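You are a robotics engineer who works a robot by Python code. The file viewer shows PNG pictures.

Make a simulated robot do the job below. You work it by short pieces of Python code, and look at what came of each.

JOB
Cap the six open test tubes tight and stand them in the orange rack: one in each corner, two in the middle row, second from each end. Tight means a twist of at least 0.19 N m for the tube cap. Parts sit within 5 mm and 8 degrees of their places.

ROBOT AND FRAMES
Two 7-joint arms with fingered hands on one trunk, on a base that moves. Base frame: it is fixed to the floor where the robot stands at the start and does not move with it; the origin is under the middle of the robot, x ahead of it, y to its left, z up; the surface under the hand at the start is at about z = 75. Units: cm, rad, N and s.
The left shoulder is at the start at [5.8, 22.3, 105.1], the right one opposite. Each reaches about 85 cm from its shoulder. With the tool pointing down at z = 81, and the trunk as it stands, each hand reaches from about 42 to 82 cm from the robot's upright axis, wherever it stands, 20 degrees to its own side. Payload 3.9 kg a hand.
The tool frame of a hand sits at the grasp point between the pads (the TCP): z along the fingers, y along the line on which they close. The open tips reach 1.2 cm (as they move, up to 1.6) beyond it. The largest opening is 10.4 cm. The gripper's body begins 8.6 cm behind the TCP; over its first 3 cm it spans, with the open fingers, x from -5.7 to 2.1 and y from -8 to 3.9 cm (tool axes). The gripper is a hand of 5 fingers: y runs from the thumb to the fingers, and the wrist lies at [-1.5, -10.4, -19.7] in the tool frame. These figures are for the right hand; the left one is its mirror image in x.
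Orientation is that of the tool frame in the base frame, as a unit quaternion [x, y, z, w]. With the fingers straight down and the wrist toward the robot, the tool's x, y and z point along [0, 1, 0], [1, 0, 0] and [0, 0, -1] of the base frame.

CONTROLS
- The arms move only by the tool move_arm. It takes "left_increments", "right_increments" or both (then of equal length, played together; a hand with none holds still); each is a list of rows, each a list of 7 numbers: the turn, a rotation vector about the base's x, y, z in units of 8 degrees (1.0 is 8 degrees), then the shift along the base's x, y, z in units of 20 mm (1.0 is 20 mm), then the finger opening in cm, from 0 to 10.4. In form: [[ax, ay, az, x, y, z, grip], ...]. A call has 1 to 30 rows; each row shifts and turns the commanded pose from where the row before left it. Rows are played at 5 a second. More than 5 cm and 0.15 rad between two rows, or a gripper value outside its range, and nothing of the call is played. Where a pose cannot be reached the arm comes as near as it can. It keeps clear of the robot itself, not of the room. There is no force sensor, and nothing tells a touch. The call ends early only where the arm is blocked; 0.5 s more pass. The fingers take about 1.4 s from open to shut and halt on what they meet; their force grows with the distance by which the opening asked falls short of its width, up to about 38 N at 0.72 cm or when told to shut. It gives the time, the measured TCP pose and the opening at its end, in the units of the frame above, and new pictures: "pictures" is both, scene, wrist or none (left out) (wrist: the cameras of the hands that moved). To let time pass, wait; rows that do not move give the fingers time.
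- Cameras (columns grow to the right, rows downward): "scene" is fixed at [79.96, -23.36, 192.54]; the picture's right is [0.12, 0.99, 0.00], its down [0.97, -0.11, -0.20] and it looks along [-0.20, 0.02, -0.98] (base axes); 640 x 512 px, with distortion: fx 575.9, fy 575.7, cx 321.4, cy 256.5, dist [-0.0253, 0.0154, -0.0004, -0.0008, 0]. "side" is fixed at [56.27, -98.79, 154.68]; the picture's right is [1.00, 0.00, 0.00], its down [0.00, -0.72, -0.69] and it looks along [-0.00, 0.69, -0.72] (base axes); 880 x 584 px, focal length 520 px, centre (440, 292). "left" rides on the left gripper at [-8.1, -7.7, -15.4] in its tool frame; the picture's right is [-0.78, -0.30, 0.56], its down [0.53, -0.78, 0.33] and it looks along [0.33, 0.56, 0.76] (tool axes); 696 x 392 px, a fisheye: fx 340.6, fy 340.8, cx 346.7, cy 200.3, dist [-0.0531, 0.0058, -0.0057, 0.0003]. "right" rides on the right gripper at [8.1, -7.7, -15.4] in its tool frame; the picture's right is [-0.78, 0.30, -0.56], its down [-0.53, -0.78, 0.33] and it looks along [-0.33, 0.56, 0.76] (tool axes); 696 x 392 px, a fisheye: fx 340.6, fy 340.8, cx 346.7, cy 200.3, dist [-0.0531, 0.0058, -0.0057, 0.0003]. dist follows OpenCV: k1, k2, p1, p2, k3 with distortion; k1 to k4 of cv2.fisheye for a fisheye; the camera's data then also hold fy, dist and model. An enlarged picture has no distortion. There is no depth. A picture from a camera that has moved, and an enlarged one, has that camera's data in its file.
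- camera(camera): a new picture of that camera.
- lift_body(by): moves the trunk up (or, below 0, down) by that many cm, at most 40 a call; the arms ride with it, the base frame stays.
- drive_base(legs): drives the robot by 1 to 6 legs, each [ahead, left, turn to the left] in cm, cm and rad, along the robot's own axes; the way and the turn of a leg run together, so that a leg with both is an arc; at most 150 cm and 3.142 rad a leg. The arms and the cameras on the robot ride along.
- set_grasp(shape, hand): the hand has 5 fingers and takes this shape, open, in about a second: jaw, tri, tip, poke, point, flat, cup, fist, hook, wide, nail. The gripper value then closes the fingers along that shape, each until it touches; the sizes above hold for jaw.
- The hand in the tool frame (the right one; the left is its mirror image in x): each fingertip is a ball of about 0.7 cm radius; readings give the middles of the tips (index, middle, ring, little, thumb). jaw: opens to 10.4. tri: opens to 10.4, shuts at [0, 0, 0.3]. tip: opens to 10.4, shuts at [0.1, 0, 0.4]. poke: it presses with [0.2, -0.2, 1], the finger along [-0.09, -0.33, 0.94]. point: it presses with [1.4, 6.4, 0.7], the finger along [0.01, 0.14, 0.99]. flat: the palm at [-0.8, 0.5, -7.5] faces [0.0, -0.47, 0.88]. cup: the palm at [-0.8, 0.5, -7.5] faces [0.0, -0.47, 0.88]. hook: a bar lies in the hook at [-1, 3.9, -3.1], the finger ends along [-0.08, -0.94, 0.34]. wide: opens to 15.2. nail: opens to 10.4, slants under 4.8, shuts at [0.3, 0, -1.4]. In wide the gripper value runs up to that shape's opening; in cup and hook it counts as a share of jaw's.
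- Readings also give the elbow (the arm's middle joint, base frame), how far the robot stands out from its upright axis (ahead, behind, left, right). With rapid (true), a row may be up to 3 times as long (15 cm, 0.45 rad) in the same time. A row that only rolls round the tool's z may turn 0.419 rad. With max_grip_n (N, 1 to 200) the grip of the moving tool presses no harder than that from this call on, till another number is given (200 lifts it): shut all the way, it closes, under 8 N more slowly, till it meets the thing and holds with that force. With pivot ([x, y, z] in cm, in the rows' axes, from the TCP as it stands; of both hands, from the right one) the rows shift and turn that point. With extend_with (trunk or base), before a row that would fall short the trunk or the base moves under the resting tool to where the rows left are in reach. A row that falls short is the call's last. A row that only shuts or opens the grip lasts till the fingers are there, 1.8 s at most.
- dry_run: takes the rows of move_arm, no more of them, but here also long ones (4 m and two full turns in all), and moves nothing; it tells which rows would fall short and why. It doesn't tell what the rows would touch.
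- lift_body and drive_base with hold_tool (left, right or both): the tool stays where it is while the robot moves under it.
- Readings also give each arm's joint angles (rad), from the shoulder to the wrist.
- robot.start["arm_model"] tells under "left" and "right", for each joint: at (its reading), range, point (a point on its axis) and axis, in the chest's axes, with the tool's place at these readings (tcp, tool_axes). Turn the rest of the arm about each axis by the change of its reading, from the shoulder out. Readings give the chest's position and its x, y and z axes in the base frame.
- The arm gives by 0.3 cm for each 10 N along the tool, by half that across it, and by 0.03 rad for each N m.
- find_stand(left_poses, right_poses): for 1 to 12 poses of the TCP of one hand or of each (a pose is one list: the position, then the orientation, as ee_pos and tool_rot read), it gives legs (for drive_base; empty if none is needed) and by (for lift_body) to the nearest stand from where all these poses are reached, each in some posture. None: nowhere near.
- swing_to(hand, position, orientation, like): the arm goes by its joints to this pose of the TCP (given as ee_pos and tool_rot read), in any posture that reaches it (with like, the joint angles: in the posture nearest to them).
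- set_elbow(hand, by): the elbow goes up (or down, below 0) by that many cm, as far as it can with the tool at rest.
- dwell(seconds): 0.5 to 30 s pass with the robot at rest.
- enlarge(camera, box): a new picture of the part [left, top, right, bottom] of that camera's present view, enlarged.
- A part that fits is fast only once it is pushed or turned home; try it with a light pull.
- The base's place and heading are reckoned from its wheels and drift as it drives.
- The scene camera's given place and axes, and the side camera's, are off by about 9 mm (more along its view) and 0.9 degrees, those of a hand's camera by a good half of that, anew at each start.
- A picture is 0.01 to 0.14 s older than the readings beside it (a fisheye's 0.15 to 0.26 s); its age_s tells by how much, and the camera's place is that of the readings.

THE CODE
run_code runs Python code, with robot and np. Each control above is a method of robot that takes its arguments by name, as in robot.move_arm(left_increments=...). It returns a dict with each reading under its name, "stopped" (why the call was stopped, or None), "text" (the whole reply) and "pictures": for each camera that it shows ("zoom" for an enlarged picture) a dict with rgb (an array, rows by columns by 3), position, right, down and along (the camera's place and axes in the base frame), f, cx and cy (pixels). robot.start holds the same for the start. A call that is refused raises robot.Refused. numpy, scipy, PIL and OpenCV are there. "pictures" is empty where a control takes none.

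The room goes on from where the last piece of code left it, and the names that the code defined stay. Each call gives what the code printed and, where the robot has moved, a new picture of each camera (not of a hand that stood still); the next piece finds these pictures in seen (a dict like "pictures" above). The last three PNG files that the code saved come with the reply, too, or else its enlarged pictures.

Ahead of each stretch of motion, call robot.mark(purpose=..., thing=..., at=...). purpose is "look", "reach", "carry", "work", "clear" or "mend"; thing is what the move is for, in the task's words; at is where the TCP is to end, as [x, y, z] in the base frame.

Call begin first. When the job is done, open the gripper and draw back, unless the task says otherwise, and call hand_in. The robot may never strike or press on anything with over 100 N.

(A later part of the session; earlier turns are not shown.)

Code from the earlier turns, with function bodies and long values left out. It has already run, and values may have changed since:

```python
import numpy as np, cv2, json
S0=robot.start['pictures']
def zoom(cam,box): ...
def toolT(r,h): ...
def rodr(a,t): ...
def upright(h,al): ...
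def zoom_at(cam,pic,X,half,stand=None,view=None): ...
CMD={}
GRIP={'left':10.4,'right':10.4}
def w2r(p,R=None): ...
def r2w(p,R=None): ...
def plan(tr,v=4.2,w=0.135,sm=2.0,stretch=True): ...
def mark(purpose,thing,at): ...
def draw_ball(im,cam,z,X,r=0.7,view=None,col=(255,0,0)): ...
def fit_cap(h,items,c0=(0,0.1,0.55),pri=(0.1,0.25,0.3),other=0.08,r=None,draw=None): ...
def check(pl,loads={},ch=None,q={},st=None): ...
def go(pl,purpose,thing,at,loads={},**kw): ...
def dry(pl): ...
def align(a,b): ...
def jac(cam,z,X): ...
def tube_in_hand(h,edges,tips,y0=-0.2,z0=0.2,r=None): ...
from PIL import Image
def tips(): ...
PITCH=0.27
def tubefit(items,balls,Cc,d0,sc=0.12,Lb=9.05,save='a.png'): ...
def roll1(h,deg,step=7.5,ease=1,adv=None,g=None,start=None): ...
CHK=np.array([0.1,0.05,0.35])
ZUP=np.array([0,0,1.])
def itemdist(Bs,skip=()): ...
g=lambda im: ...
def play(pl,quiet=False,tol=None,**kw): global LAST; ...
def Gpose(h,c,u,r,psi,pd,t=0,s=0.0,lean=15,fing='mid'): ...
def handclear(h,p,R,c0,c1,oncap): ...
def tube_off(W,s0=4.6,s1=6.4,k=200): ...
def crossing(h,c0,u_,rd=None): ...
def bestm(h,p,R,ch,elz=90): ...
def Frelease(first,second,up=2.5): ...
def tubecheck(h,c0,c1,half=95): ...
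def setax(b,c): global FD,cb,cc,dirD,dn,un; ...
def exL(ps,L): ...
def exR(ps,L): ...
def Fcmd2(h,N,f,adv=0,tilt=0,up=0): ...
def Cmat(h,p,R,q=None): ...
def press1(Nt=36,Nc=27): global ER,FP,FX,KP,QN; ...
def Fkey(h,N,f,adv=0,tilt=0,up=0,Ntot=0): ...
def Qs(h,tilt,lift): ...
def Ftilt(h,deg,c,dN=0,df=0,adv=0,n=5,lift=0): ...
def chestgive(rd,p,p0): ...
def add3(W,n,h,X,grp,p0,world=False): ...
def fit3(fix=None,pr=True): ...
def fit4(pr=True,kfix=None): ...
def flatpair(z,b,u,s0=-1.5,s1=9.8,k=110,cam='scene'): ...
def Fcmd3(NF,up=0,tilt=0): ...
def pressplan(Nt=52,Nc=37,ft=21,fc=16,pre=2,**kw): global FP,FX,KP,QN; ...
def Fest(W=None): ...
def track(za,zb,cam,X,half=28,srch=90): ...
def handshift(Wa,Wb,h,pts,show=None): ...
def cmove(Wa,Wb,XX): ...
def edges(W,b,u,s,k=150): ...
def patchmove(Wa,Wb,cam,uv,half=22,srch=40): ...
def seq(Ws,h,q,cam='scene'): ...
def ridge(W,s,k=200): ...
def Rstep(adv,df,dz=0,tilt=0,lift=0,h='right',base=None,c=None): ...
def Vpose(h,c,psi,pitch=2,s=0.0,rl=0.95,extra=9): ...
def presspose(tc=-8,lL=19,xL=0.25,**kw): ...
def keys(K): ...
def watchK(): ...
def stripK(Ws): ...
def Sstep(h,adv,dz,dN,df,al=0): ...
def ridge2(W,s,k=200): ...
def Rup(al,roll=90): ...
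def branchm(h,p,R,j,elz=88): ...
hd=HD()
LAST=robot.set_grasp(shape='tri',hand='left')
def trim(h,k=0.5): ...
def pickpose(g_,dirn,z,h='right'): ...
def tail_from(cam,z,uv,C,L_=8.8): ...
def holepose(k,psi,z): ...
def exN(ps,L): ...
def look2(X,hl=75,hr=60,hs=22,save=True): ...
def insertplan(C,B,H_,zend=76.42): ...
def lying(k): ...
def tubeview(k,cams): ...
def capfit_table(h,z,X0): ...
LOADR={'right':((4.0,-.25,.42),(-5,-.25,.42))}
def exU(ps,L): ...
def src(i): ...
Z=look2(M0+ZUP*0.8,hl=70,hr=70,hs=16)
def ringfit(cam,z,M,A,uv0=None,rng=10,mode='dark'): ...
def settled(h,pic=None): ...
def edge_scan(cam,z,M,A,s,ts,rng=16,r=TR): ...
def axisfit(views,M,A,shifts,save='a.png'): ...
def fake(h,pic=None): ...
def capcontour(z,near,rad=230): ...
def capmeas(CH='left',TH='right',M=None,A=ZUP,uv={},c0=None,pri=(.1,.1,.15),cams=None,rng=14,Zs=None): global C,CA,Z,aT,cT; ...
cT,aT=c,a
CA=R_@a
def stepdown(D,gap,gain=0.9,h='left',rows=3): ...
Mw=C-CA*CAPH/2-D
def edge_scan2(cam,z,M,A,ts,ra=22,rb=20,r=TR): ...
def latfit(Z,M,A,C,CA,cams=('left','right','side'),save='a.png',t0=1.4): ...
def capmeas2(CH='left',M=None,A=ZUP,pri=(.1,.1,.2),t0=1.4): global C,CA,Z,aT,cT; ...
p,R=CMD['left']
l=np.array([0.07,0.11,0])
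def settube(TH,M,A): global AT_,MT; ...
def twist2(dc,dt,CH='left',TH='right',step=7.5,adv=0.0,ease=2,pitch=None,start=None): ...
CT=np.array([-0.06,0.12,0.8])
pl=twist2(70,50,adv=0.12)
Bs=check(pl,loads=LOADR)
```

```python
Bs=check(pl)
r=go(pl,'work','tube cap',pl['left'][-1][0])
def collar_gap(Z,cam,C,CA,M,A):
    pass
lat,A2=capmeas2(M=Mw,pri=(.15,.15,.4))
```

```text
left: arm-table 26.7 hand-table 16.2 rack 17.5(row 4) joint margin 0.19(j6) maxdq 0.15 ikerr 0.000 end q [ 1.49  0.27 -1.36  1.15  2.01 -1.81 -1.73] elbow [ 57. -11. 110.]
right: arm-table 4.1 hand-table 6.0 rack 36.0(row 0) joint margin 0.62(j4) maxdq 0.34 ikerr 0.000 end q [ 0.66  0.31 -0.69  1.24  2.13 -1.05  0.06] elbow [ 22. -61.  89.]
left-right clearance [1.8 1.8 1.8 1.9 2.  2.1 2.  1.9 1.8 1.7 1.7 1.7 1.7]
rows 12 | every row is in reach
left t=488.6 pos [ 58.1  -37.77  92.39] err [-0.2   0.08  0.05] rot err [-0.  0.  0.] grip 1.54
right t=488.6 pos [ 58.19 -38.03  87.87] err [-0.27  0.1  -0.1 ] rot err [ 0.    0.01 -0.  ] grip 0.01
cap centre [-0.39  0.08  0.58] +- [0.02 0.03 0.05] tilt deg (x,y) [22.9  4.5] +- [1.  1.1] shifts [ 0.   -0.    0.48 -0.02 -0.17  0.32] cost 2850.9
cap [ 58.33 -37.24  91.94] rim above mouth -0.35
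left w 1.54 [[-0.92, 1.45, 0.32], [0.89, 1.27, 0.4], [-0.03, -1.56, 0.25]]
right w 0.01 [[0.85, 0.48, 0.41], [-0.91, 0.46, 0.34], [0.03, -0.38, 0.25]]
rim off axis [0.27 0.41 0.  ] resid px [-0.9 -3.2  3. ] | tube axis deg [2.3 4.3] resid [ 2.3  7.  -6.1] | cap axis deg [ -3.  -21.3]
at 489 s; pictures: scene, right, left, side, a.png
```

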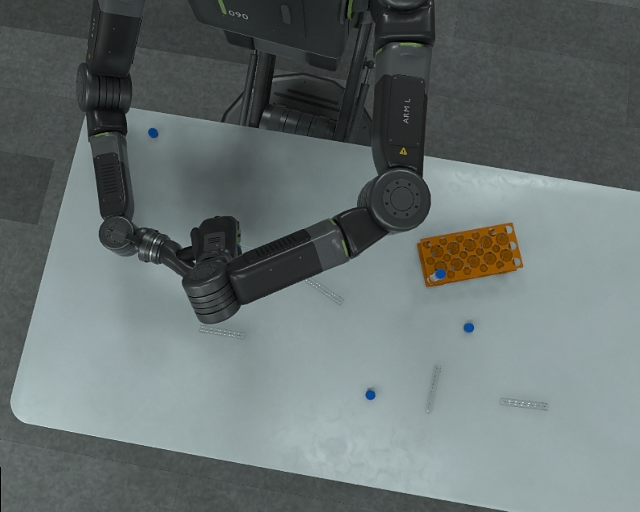

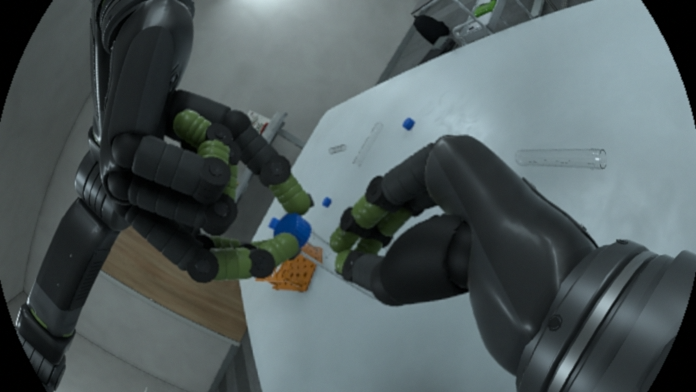

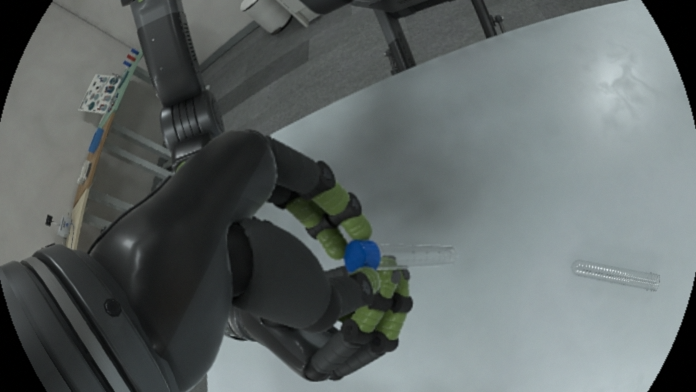

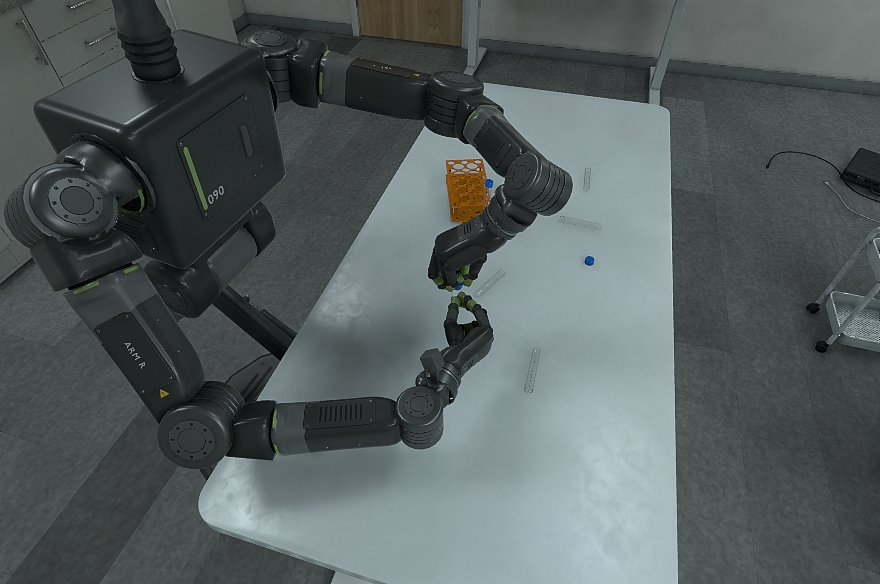

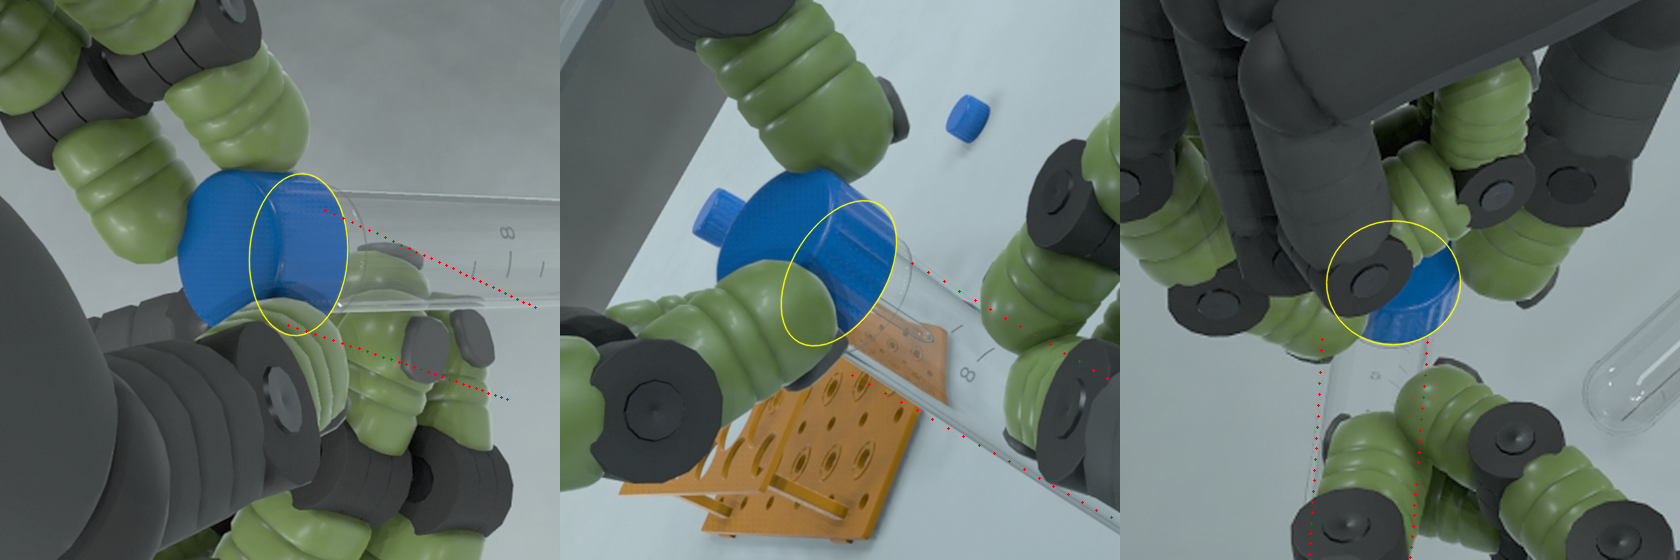

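```python
pL=robot.camera(camera='left')['pictures']['left']
Y={'left':zoom('left',[330,185,470,325]),'right':zoom('right',[265,190,405,330]),'side':zoom_at('side',S0['side'],Mw-ZUP*4,30)}
Image.fromarray(np.hstack([g(Y['left']['rgb']),g(Y['right']['rgb'])])).save('a.png'); Image.fromarray(g(Y['side']['rgb'])).save('b.png')
print(CHK)
```

```text
[0.1  0.05 0.35]
at 489 s; pictures: a.png, b.png
```

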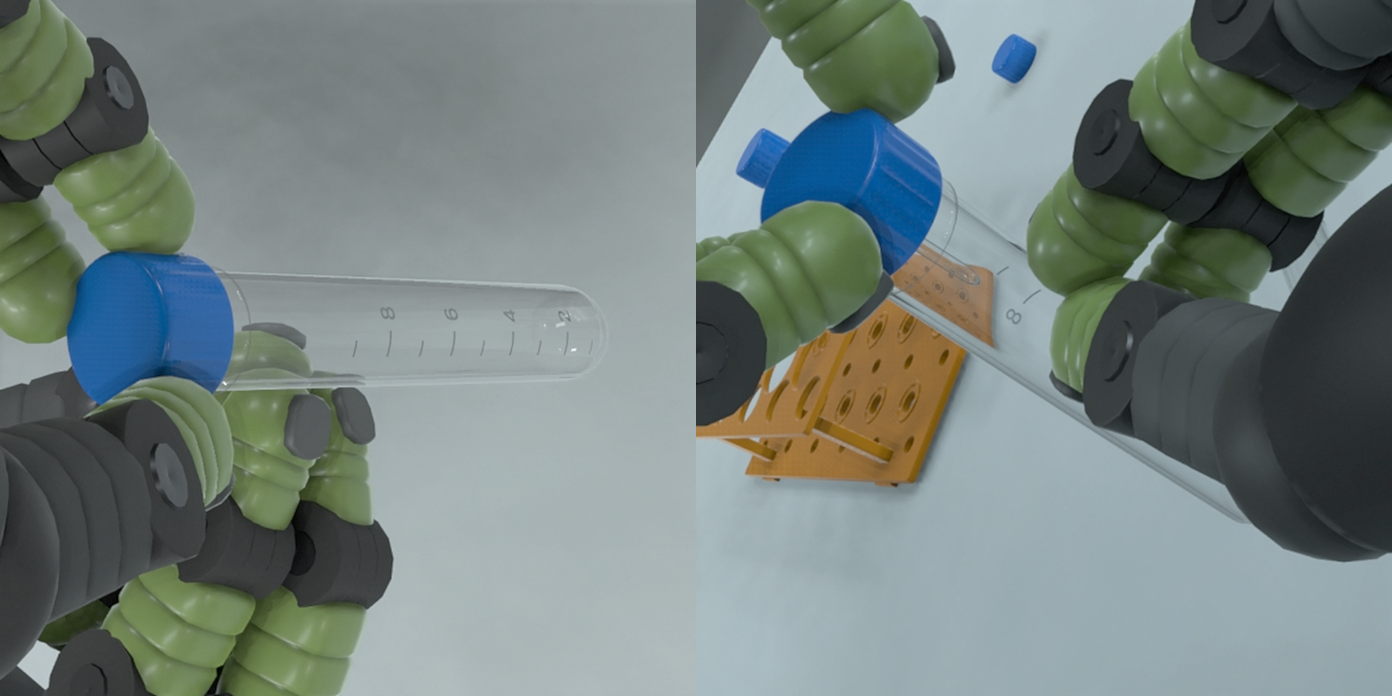

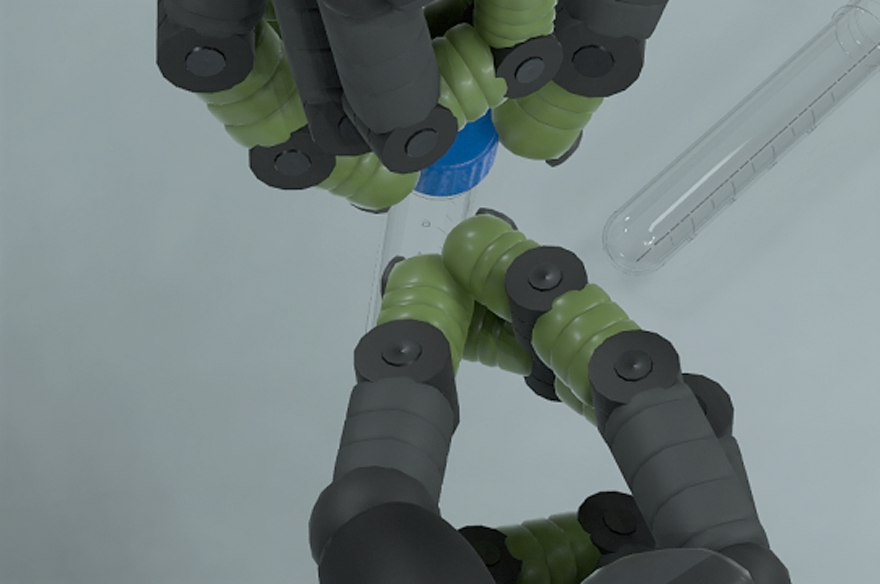

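```python
rl=fake('left'); c,a,ims=fit_cap('left',[('left',Y['left'])],c0=(-0.2,0.15,0.75),pri=(.3,.3,.2),r=rl)
p_,R_=r2w(*toolT(rl,'left')); C=p_+R_@c; print(C,R_@a)
C,d=tubefit([('left',Y['left'],[(270,273),(400,279),(540,285),(400,386),(520,380)]),('right',Y['right'],[(200,306),(320,381),(530,516),(270,204),(325,246)]),('side',Y['side'],[(386,222),(368,318),(471,200)])],[('left',Y['left'],(560,333))],C,-(R_@a),sc=0.15,Lb=9.1)
pr_,Rr_=settled('right'); print('axis in right tool',Rr_.T@(C-pr_),Rr_.T@d,'tilt',np.degrees(np.arccos(-d[2])))
t=((pr_-C)@Rr_[:,0])/(d@Rr_[:,0]); print(t,Rr_.T@(C+d*t-pr_)); print('in left',R_.T@(C-p_),R_.T@d)
```

```text
cap centre [-0.37  0.09  0.61] +- [0.05 0.06 0.11] tilt deg (x,y) [20.7 -1.4] +- [1.9 2.2] shifts [-0. -0.] cost 2.5
[ 58.32 -37.25  91.91] [ 0.04 -0.34  0.94]
cap [ 58.26 -37.32  91.93] dir [-0.04  0.32 -0.95] cost 5.7 shifts [ 0.04  0.04 -0.   -0.08  0.    0.    0.07 -0.02 -0.01]
axis in right tool [ 4.02 -0.33  0.97] [-0.95  0.09  0.31] tilt 19.088358585507475
4.240269644627448 [0.   0.04 2.27]
in left [-0.31  0.16  0.59] [-0.33  0.02  0.94]
at 489 s; pictures: a.png
```

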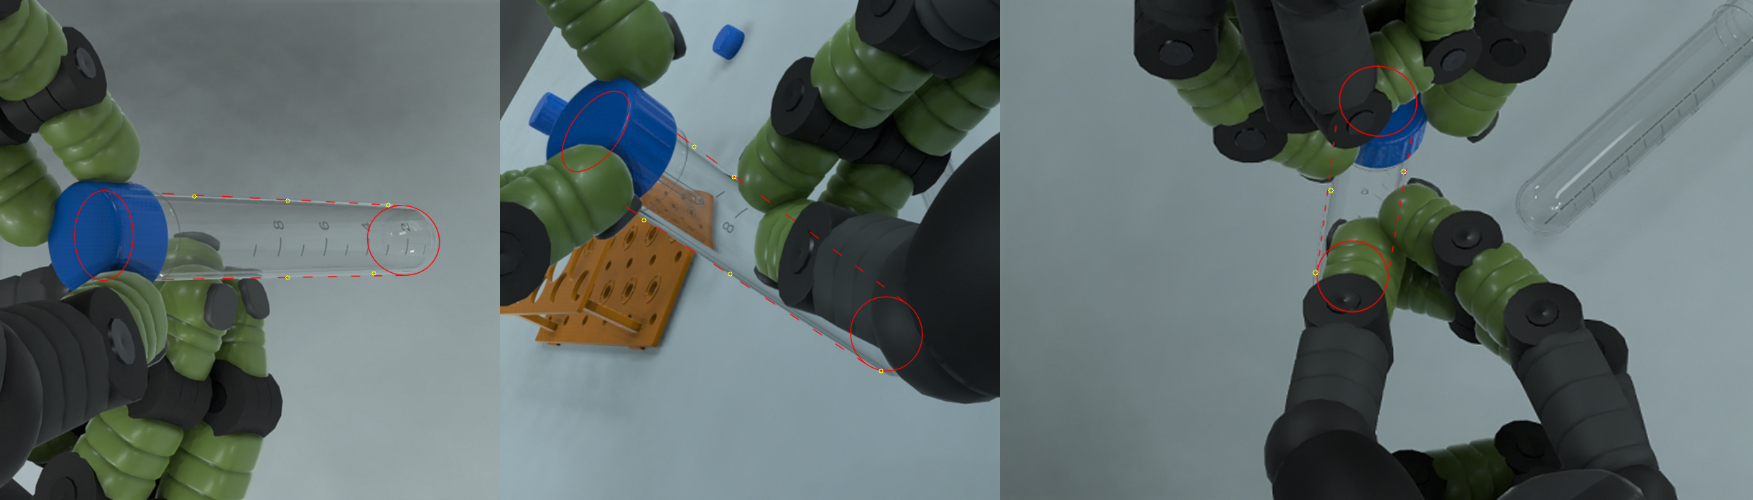

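```python
Cr=w2r(C,np.eye(3))[0]; pl_,Rl_=CMD['left']; pr_,Rr_=CMD['right']
ps,Rs=w2r(*settled('left')); Ccmd=pl_+Rl_@(R_.T@(C-p_)); print(Cr,Ccmd)
Q=align(d,-ZUP); al=np.degrees(np.arctan2(Rr_[1,2],Rr_[0,2])); print('al-hd',al-hd)
RU=upright('right',al); TG=np.array([0,-0.2,0.27]); pU=Ccmd*0.5+Cr*0.5-ZUP*4.1-RU@TG
wl=[(pl_,Rl_,0.0,3),(Ccmd+Q@(pl_-Ccmd),Q@Rl_,0.0,6)]
wr=[(pr_-Rr_[:,2]*0.2,Rr_,3.6,3),(pU,RU,3.6,6)]
pl=plan({'left':wl,'right':wr},sm=2); Bs=check(pl); d_=dry(pl); print(pU-pr_)
```

```text
[ 58.06 -37.35  91.93] [ 58.13 -37.54  91.74]
al-hd 124.9762604238955
left: arm-table 25.3 hand-table 15.9 rack 16.4(row 11) joint margin 0.20(j6) maxdq 0.05 ikerr 0.000 end q [ 1.39  0.48 -1.24  1.42  2.   -1.59 -1.86] elbow [ 58.  -4. 107.]
right: arm-table 6.2 hand-table 5.6 rack 35.4(row 11) joint margin 0.68(j2) maxdq 0.01 ikerr 0.000 end q [ 0.63  0.28 -0.65  1.23  2.1  -1.07 -0.  ] elbow [ 22. -61.  88.]
left-right clearance [1.7 1.7 1.7 1.8 1.9 2.  2.1 2.1 2.1 2.2 2.2 2.2]
rows 11 | every row is in reach
[-0.11  0.46 -0.24]
at 489 s; pictures: scene, side
```

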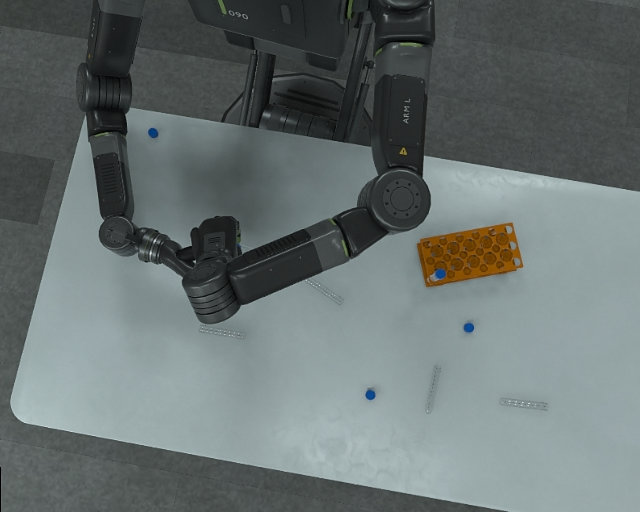

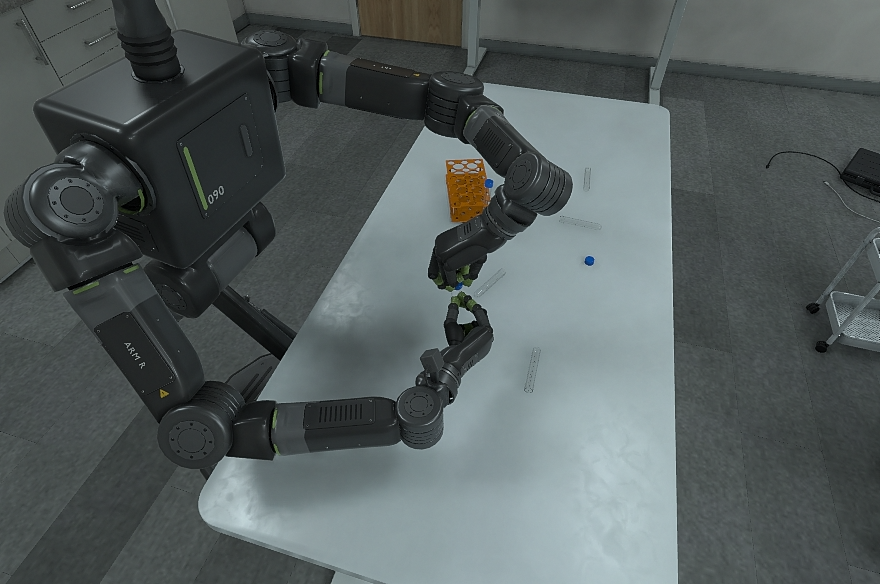

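```python
r=go(pl,'mend','test tube',pU); tips()
cT=np.array([-0.33,0.12,0.6]); Mw=C+ZUP*0.1
lat,A2=capmeas2(M=Mw,pri=(.15,.15,.2))
def in_hand(h,C,A):
    p,R=settled(h); a=R.T@A; c=R.T@(C-p); x=c-a*c[0]/a[0]; print('tube in',h,x,'axis',a,'cap at x=%.2f'%c[0]); return x,a
x_,a_=in_hand('right',C,A2)
```

```text
rows 11 | every row is in reach
left t=492.4 pos [ 58.08 -37.47  92.48] err [-0.2   0.16  0.07] rot err [0. 0. 0.] grip 1.53
right t=492.4 pos [ 58.26 -37.54  87.46] err [-0.09  0.12 -0.28] rot err [-0.    0.01 -0.  ] grip 3.40
left w 1.53 [[-0.92, 1.45, 0.32], [0.89, 1.27, 0.4], [-0.13, -1.52, 0.24]]
right w 3.40 [[0.94, 2.49, 0.41], [-0.98, 2.48, 0.43], [0.05, -2.52, 0.26]]
cap centre [-0.25  0.15  0.81] +- [0.02 0.02 0.05] tilt deg (x,y) [  4.3 -11.5] +- [0.5 0.6] shifts [ 0.   -0.    0.47 -0.62  0.09  0.11] cost 1585.9
cap [ 58.16 -37.48  91.71] rim above mouth -0.85
left w 1.53 [[-0.92, 1.45, 0.32], [0.89, 1.27, 0.4], [-0.13, -1.52, 0.24]]
right w 3.40 [[0.94, 2.49, 0.41], [-0.98, 2.48, 0.43], [0.05, -2.52, 0.26]]
rim off axis [-0.05  0.31  0.  ] resid px [-3.1 -6.3  4.3] | tube axis deg [-1.6  0.2] resid [ 4.5  8.3 -5.3] | cap axis deg [ 9.2 14.9]
tube in right [ 0.   -0.11  0.07] axis [ 1.   -0.04  0.01] cap at x=4.01
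at 492 s; pictures: scene, right, left, side, a.png
```

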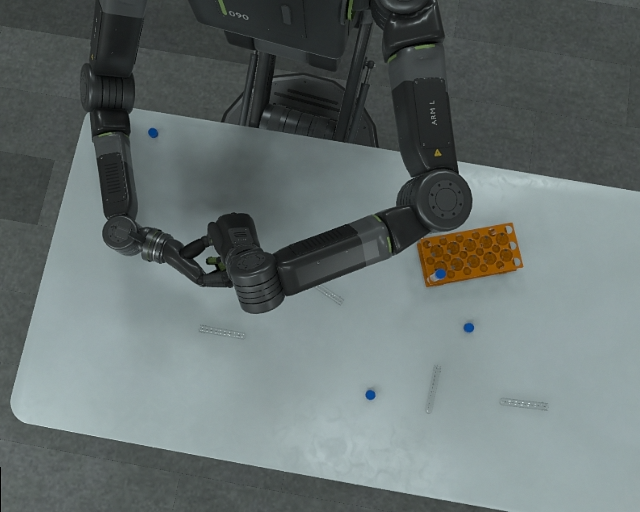

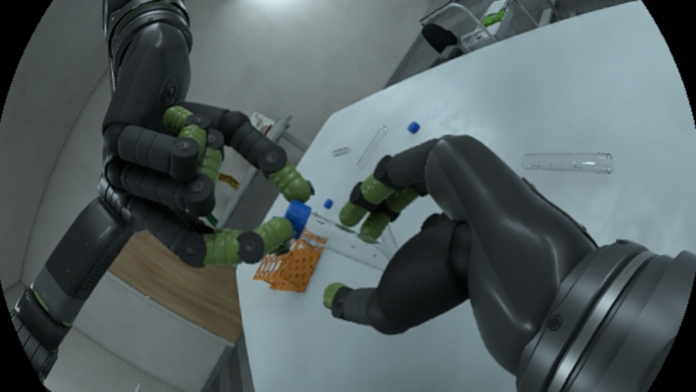

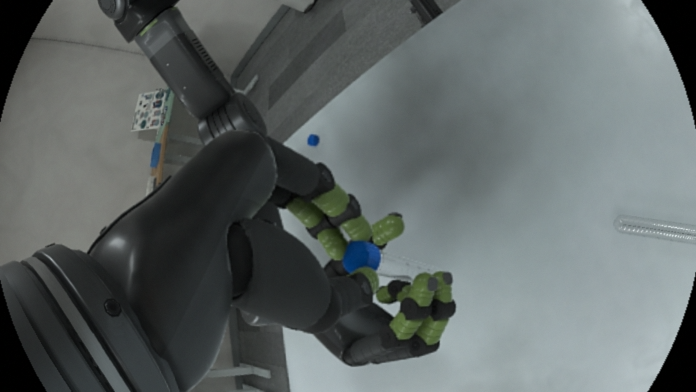

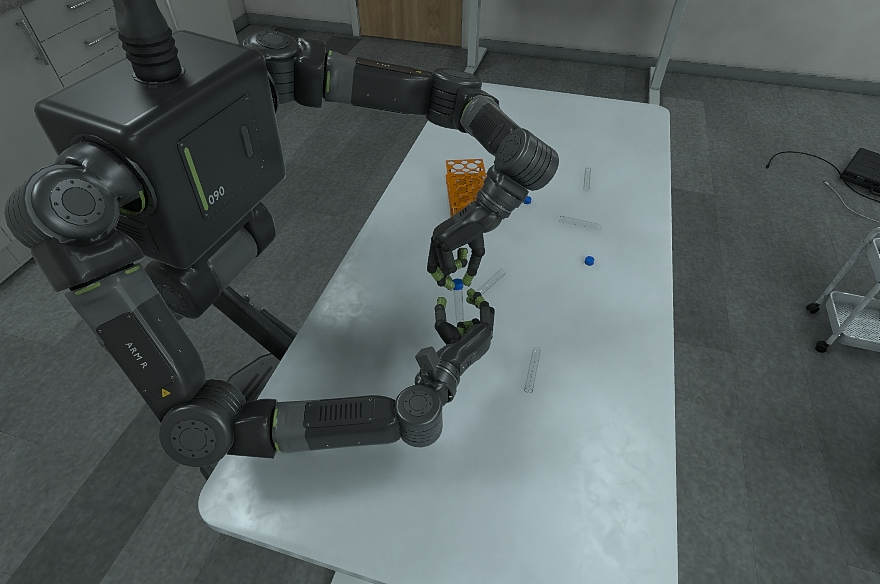

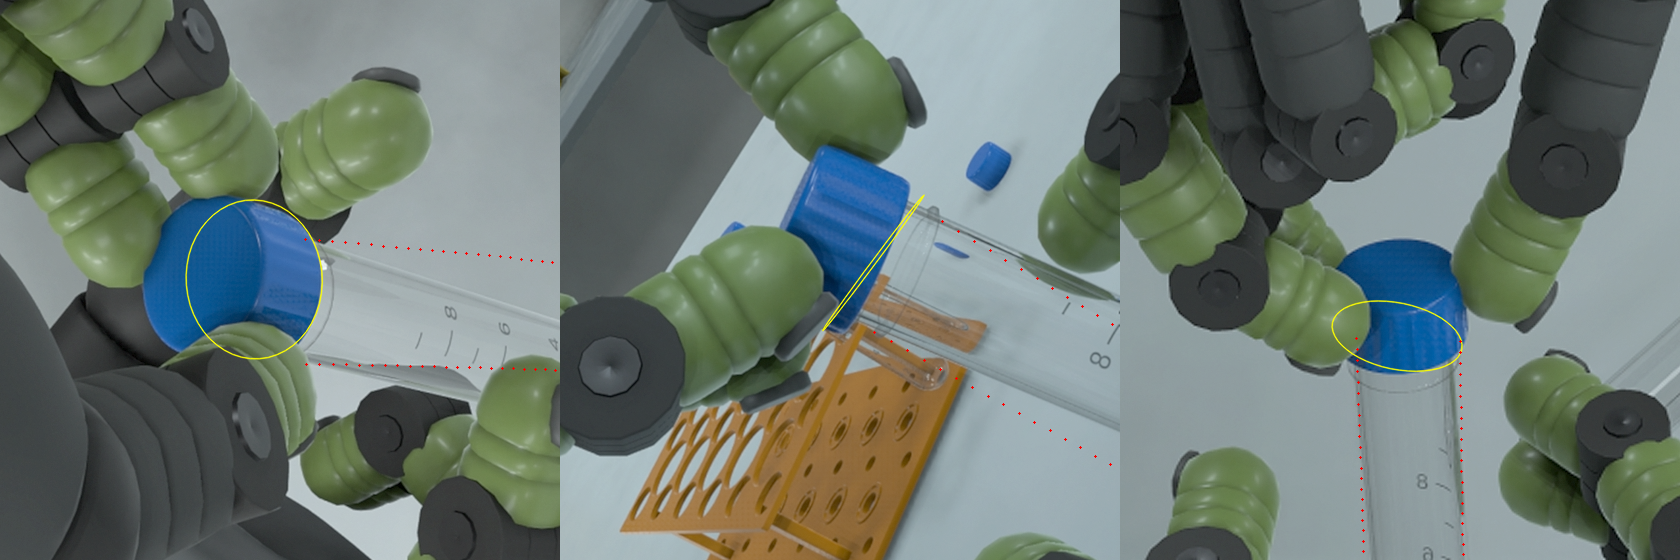

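```python
Y={'left':zoom('left',[330,195,470,335]),'right':zoom('right',[275,165,415,305]),'side':zoom_at('side',S0['side'],Mw-ZUP*4,30)}
Image.fromarray(np.hstack([g(Y['left']['rgb']),g(Y['right']['rgb'])])).save('a.png'); Image.fromarray(g(Y['side']['rgb'])).save('b.png')
```

```text
at 492 s; pictures: a.png, b.png
```

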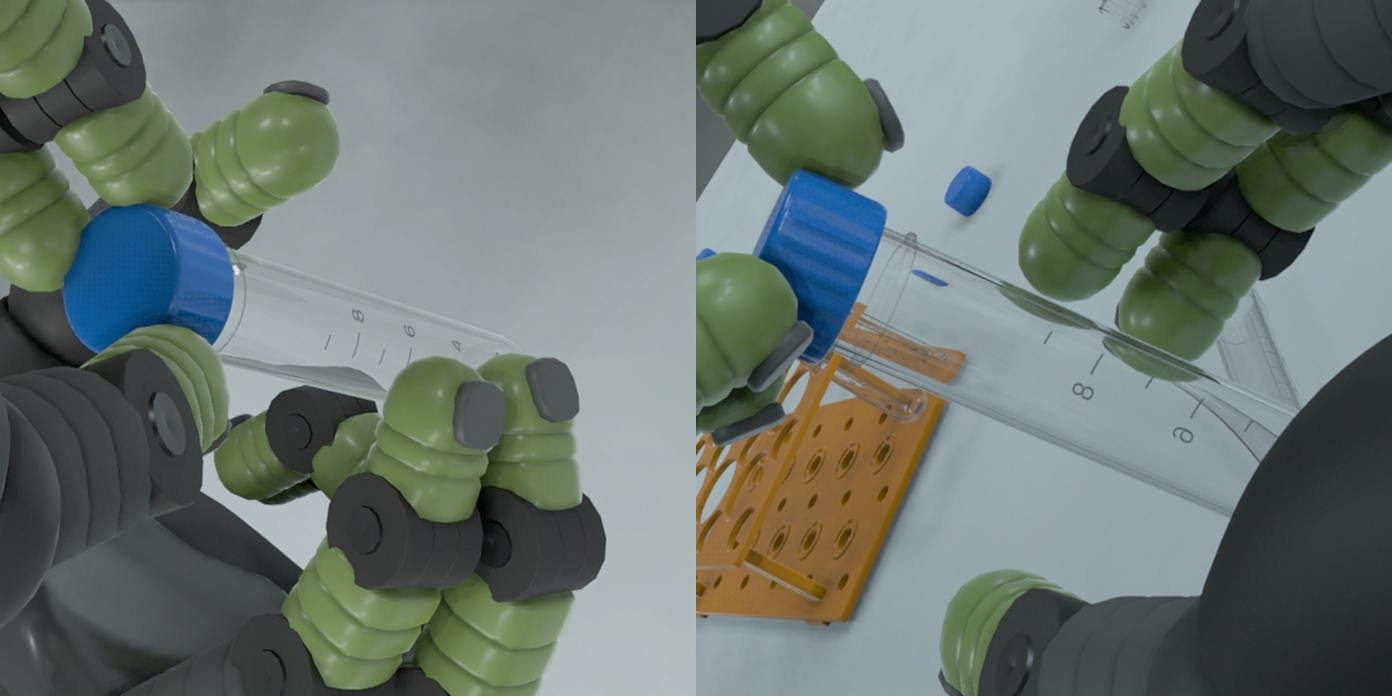

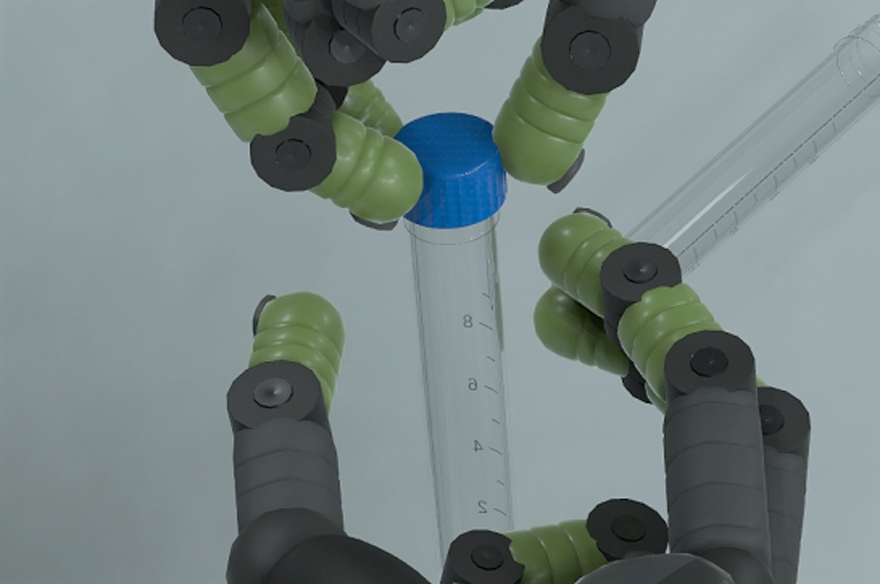

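```python
rl=fake('left'); c,a,ims=fit_cap('left',[('left',Y['left']),('side',Y['side'])],c0=(-0.2,0.15,0.75),pri=(.3,.3,.2),r=rl)
p_,R_=r2w(*toolT(rl,'left')); C=p_+R_@c; print(C,R_@a)
C,d=tubefit([('left',Y['left'],[(270,261),(400,301),(500,334),(250,369),(340,389)]),('right',Y['right'],[(250,252),(400,322),(590,408),(264,404),(400,461),(525,514)]),('side',Y['side'],[(412,250),(427,410),(440,560),(499,250),(508,400),(513,510)])],[],C,-(R_@a),sc=0.12,Lb=9.05)
x_,a_=in_hand('right',C,-d); print('tilt',np.degrees(np.arccos(-d[2])),'in left',R_.T@(C-p_),R_.T@d)
```

```text
cap centre [-0.32  0.07  0.65] +- [0.02 0.03 0.05] tilt deg (x,y) [8.7 1.7] +- [0.7 1.1] shifts [-0.   -0.   -0.01  0.3 ] cost 7.2
[ 58.23 -37.36  91.83] [-0.06  0.18  0.98]
cap [ 58.28 -37.36  91.84] dir [ 0.08 -0.2  -0.98] cost 9.5 shifts [ 0.07 -0.    0.01 -0.17  0.02 -0.02  0.06 -0.02  0.01]
tube in right [ 0.    0.07 -0.72] axis [ 0.98 -0.04  0.22] cap at x=4.14
tilt 12.609375404677937 in left [-0.31  0.02  0.65] [-0.12 -0.05  0.99]
at 492 s; pictures: a.png
```

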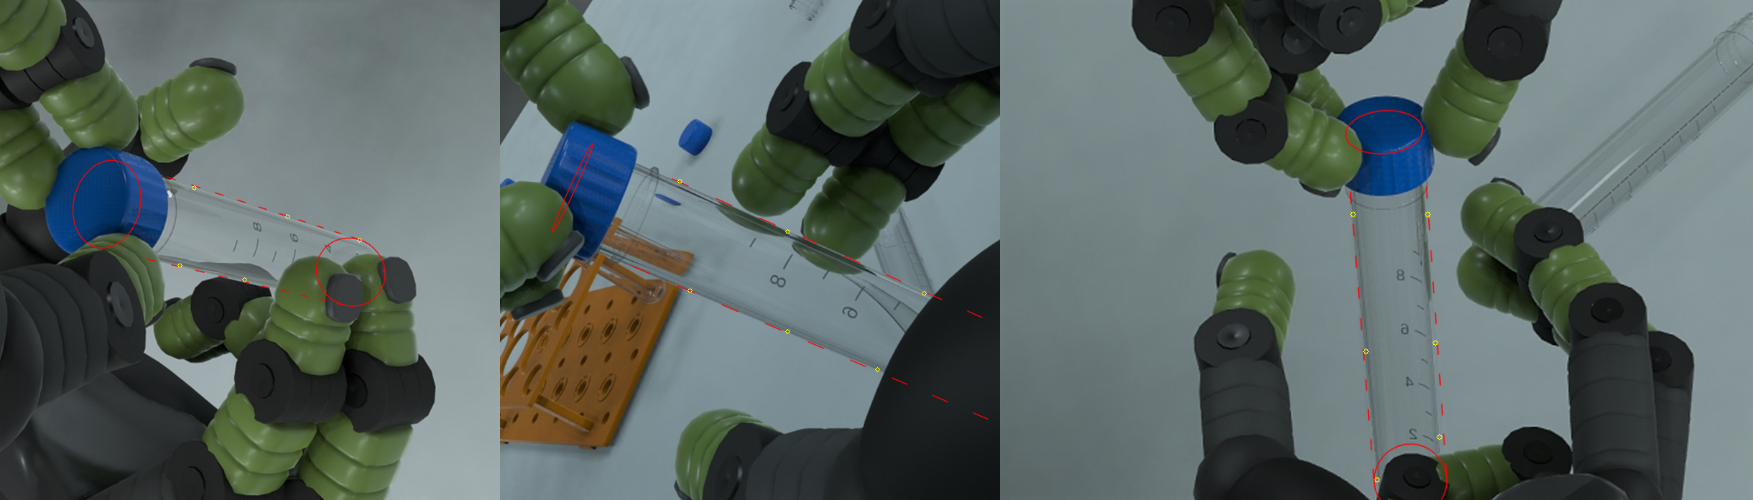

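```python
pl_,Rl_=CMD['left']; Ccmd=pl_+Rl_@(R_.T@(C-p_)); pr_,Rr_=settled('right'); Q=align(d,-Rr_[:,0])
pl=plan({'left':[(Ccmd+Q@(pl_-Ccmd),Q@Rl_,0.0,4)]},sm=2); r=go(pl,'mend','test tube',pl['left'][-1][0])
def tubemeas(CH='left',TH='right',A=ZUP,c0=None,capcams=('left','side'),rb=45,pri=(.15,.15,.15)):
    global Z,C,CA,cT,aT
    p,R=settled(CH); C0=p+R@(cT if c0 is None else c0)
    Z={k:zoom_at(k,robot.camera(camera=k)['pictures'][k],C0-A*2.5,70) for k in('left','right')}; Z['side']=zoom_at('side',S0['side'],C0-A*3.5,30)
    rl=fake(CH); cT,aT,ims=fit_cap(CH,[(k,Z[k]) for k in capcams],c0=cT if c0 is None else c0,pri=pri,other=0.08,r=rl)
    C=p+R@cT; CA=R@aT; e1=np.cross([0,1,0],A); e1/=np.linalg.norm(e1); e2=np.cross(A,e1); ts=np.arange(1.2,8.3,0.04); Jt=[];bt=[];ims=[];aa=[]
    for cam in('left','right','side'):
        z=Z[cam]; n,a,b,E=edge_scan2(cam,z,C,A,ts,ra=18,rb=rb); J=n@jac(cam,z,C-A*ts[-1]); Jt.append([-J@e1*ts[-1],-J@e2*ts[-1]]); bt.append(b); aa.append((n,a))
        im=g(z['rgb'].copy())
        for e in E:
            for q in e[::6]: cv2.circle(im,tuple(np.round(q).astype(int)),1,(255,0,0),-1)
        ims.append(cv2.resize(im,(584,584)) if cam!='side' else im[:,148:732])
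    y=np.linalg.lstsq(np.array(Jt),np.array(bt),rcond=None)[0]; A2=A+y[0]*e1+y[1]*e2; A2/=np.linalg.norm(A2)
    print('tube axis deg',np.degrees(A2[:2]).round(1),'resid',(np.array(Jt)@y-bt).round(1),'offsets px',[a for n,a in aa]); Image.fromarray(np.hstack(ims)).save('a.png'); return A2
cT=np.array([-0.3,0.06,0.65]); A2=tubemeas(); x_,a_=in_hand('right',C,A2); tips()
```

```text
rows 6 | every row is in reach
left t=493.8 pos [ 58.33 -37.8   92.48] err [-0.01 -0.02  0.1 ] rot err [ 0. -0.  0.] grip 1.53
cap centre [-0.29  0.08  0.7 ] +- [0.03 0.03 0.06] tilt deg (x,y) [7.  3.5] +- [1.3 1.3] shifts [ 0.    0.   -0.08  0.37] cost 6.0
tube axis deg [0.3 0.1] resid [ 0.9  2.  -2. ] offsets px [np.float64(0.75), np.float64(14.25), np.float64(-3.75)]
tube in right [ 0.   -0.02  0.17] axis [ 1. -0.  0.] cap at x=4.17
left w 1.53 [[-0.92, 1.45, 0.32], [0.89, 1.27, 0.4], [-0.13, -1.52, 0.24]]
right w 3.40 [[0.94, 2.49, 0.41], [-0.98, 2.48, 0.43], [0.05, -2.52, 0.26]]
at 494 s; pictures: scene, left, side, a.png
```

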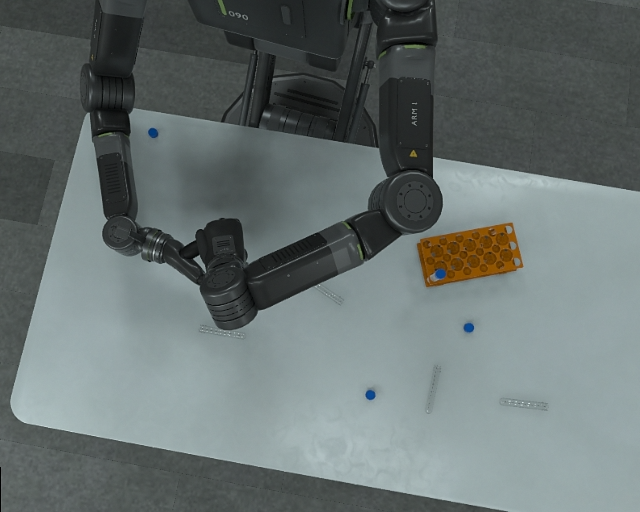

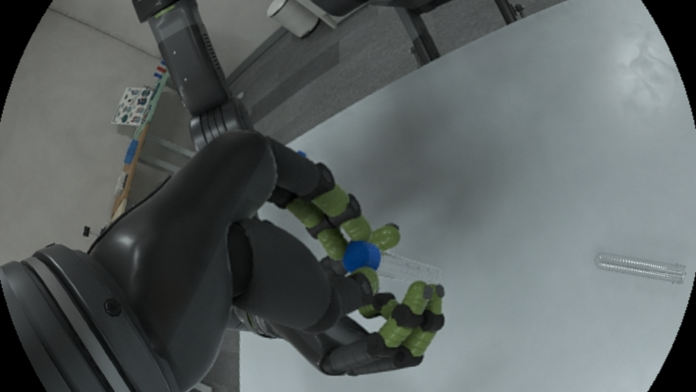

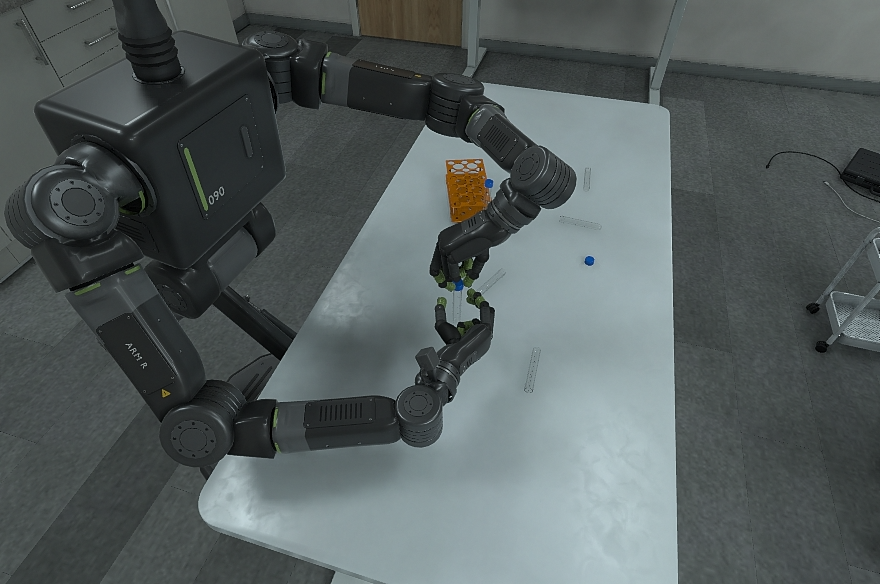

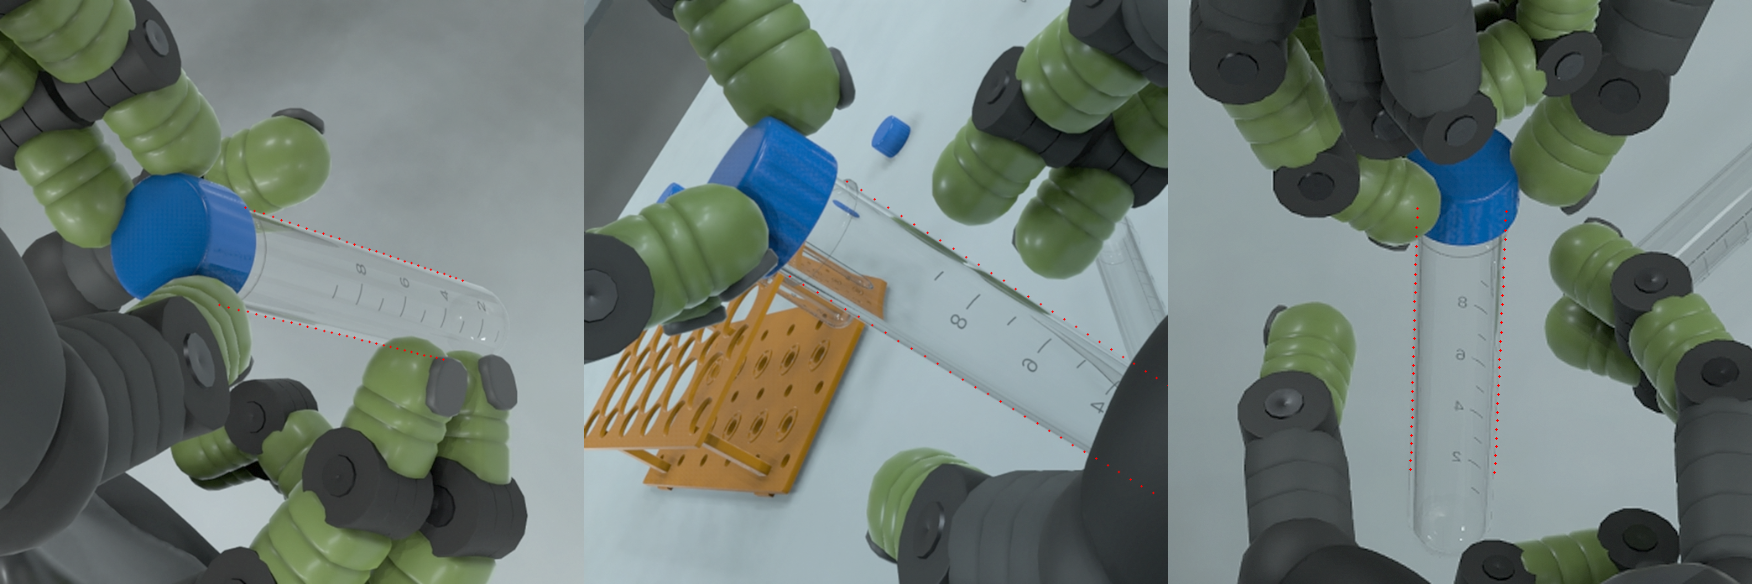

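```python
k=696/584; E={}
for cam in('left','right','side'):
    n,a,b,e=edge_scan2(cam,Z[cam],C,ZUP,np.arange(1.2,8.3,0.04),ra=18,rb=20); E[cam]=[tuple(x[i]) for x in e for i in(20,60,100)]
rr=dict(LAST); rr.update(fake('right'))
x=tube_in_hand('right',[(c_,Z[c_],E[c_]) for c_ in E],[('left',Z['left'],{0:(410*k,387*k),4:(283*k,162*k)}),('side',Z['side'],{0:(1590-1168+148,263),4:(1309-1168+148,345)})],r=rr)
im=g(Z['left']['rgb'].copy()); im2=g(Z['side']['rgb'].copy()); pr_,Rr_=settled('right')
for i in(0,1,4):
    X=pr_+Rr_@np.array(LAST['right_fingertips'][i]); draw_ball(im,'left',Z['left'],X,0.7,None,(255,0,0)); draw_ball(im2,'side',Z['side'],X,0.7,None,(255,0,0))
Image.fromarray(np.hstack([im[:584],im2])).save('a.png')
```

```text
tube y,z [ 0.04 -0.06] +- [0.05 0.08] slopes deg [-0.3  0.1] shifts [ 0.08  0.02 -0.27  0.05  0.18  0.01] cost 5.4
at 494 s; pictures: a.png
```

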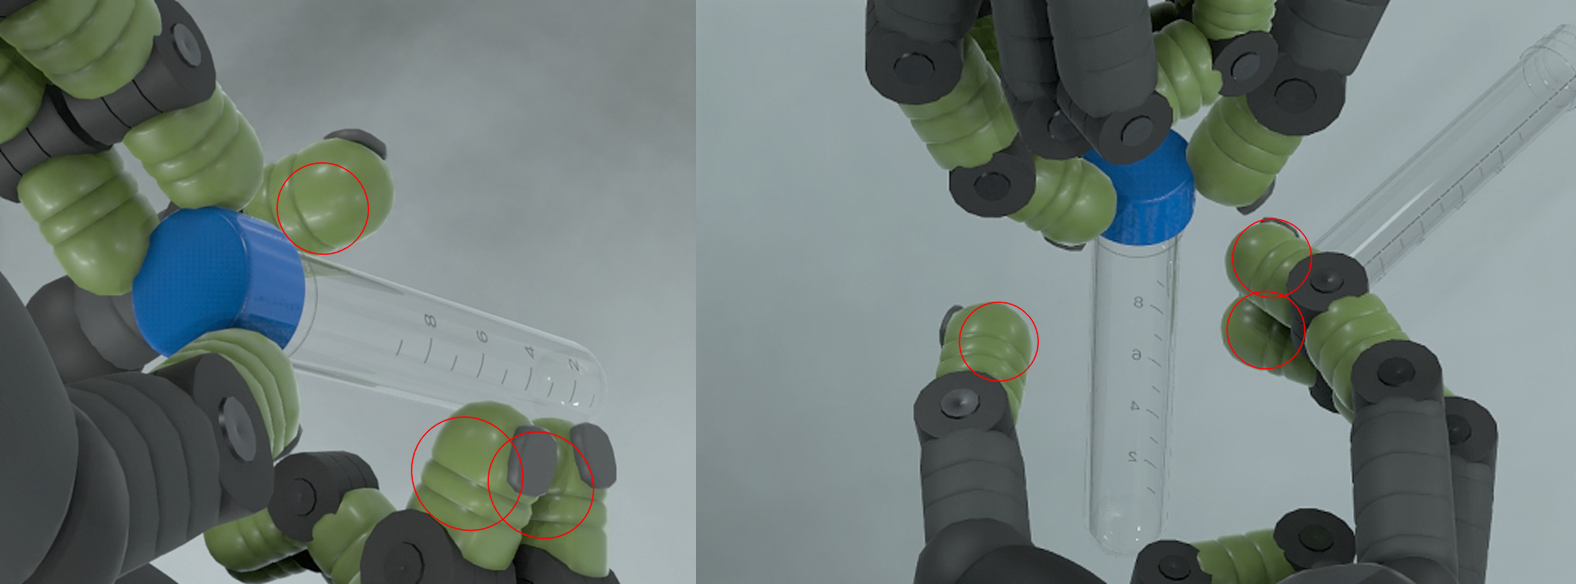

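```python
p,R=CMD['right']; q=p+R@np.array([0.1,0.12,-0.3])
mark('mend','test tube',q); r=play({'right':[(p,R,3.6),(q,R,2.6),(q,R,2.2),(q,R,0.0)]},max_grip_n=8); tips()
A2=tubemeas(); x_,a_=in_hand('right',C,A2)
```

```text
right t=496.4 pos [ 58.36 -37.88  87.78] err [-0.17  0.05 -0.06] rot err [-0.    0.01 -0.  ] grip 1.30
left w 1.53 [[-0.92, 1.45, 0.32], [0.89, 1.27, 0.4], [-0.13, -1.52, 0.24]]
right w 1.30 [[0.85, 1.27, 0.38], [-0.75, 1.39, 0.4], [-0.02, -1.22, 0.22]]
cap centre [-0.26  0.09  0.74] +- [0.02 0.03 0.05] tilt deg (x,y) [7.6 3.5] +- [1.1 1.2] shifts [ 0.   -0.   -0.05  0.34] cost 5.9
tube axis deg [-0.9 -2.8] resid [  7.7  18.1 -17.2] offsets px [np.float64(0.0), np.float64(5.25), np.float64(-14.0)]
tube in right [0.   0.14 0.59] axis [ 1.   -0.03 -0.04] cap at x=4.17
at 496 s; pictures: scene, right, side, a.png
```

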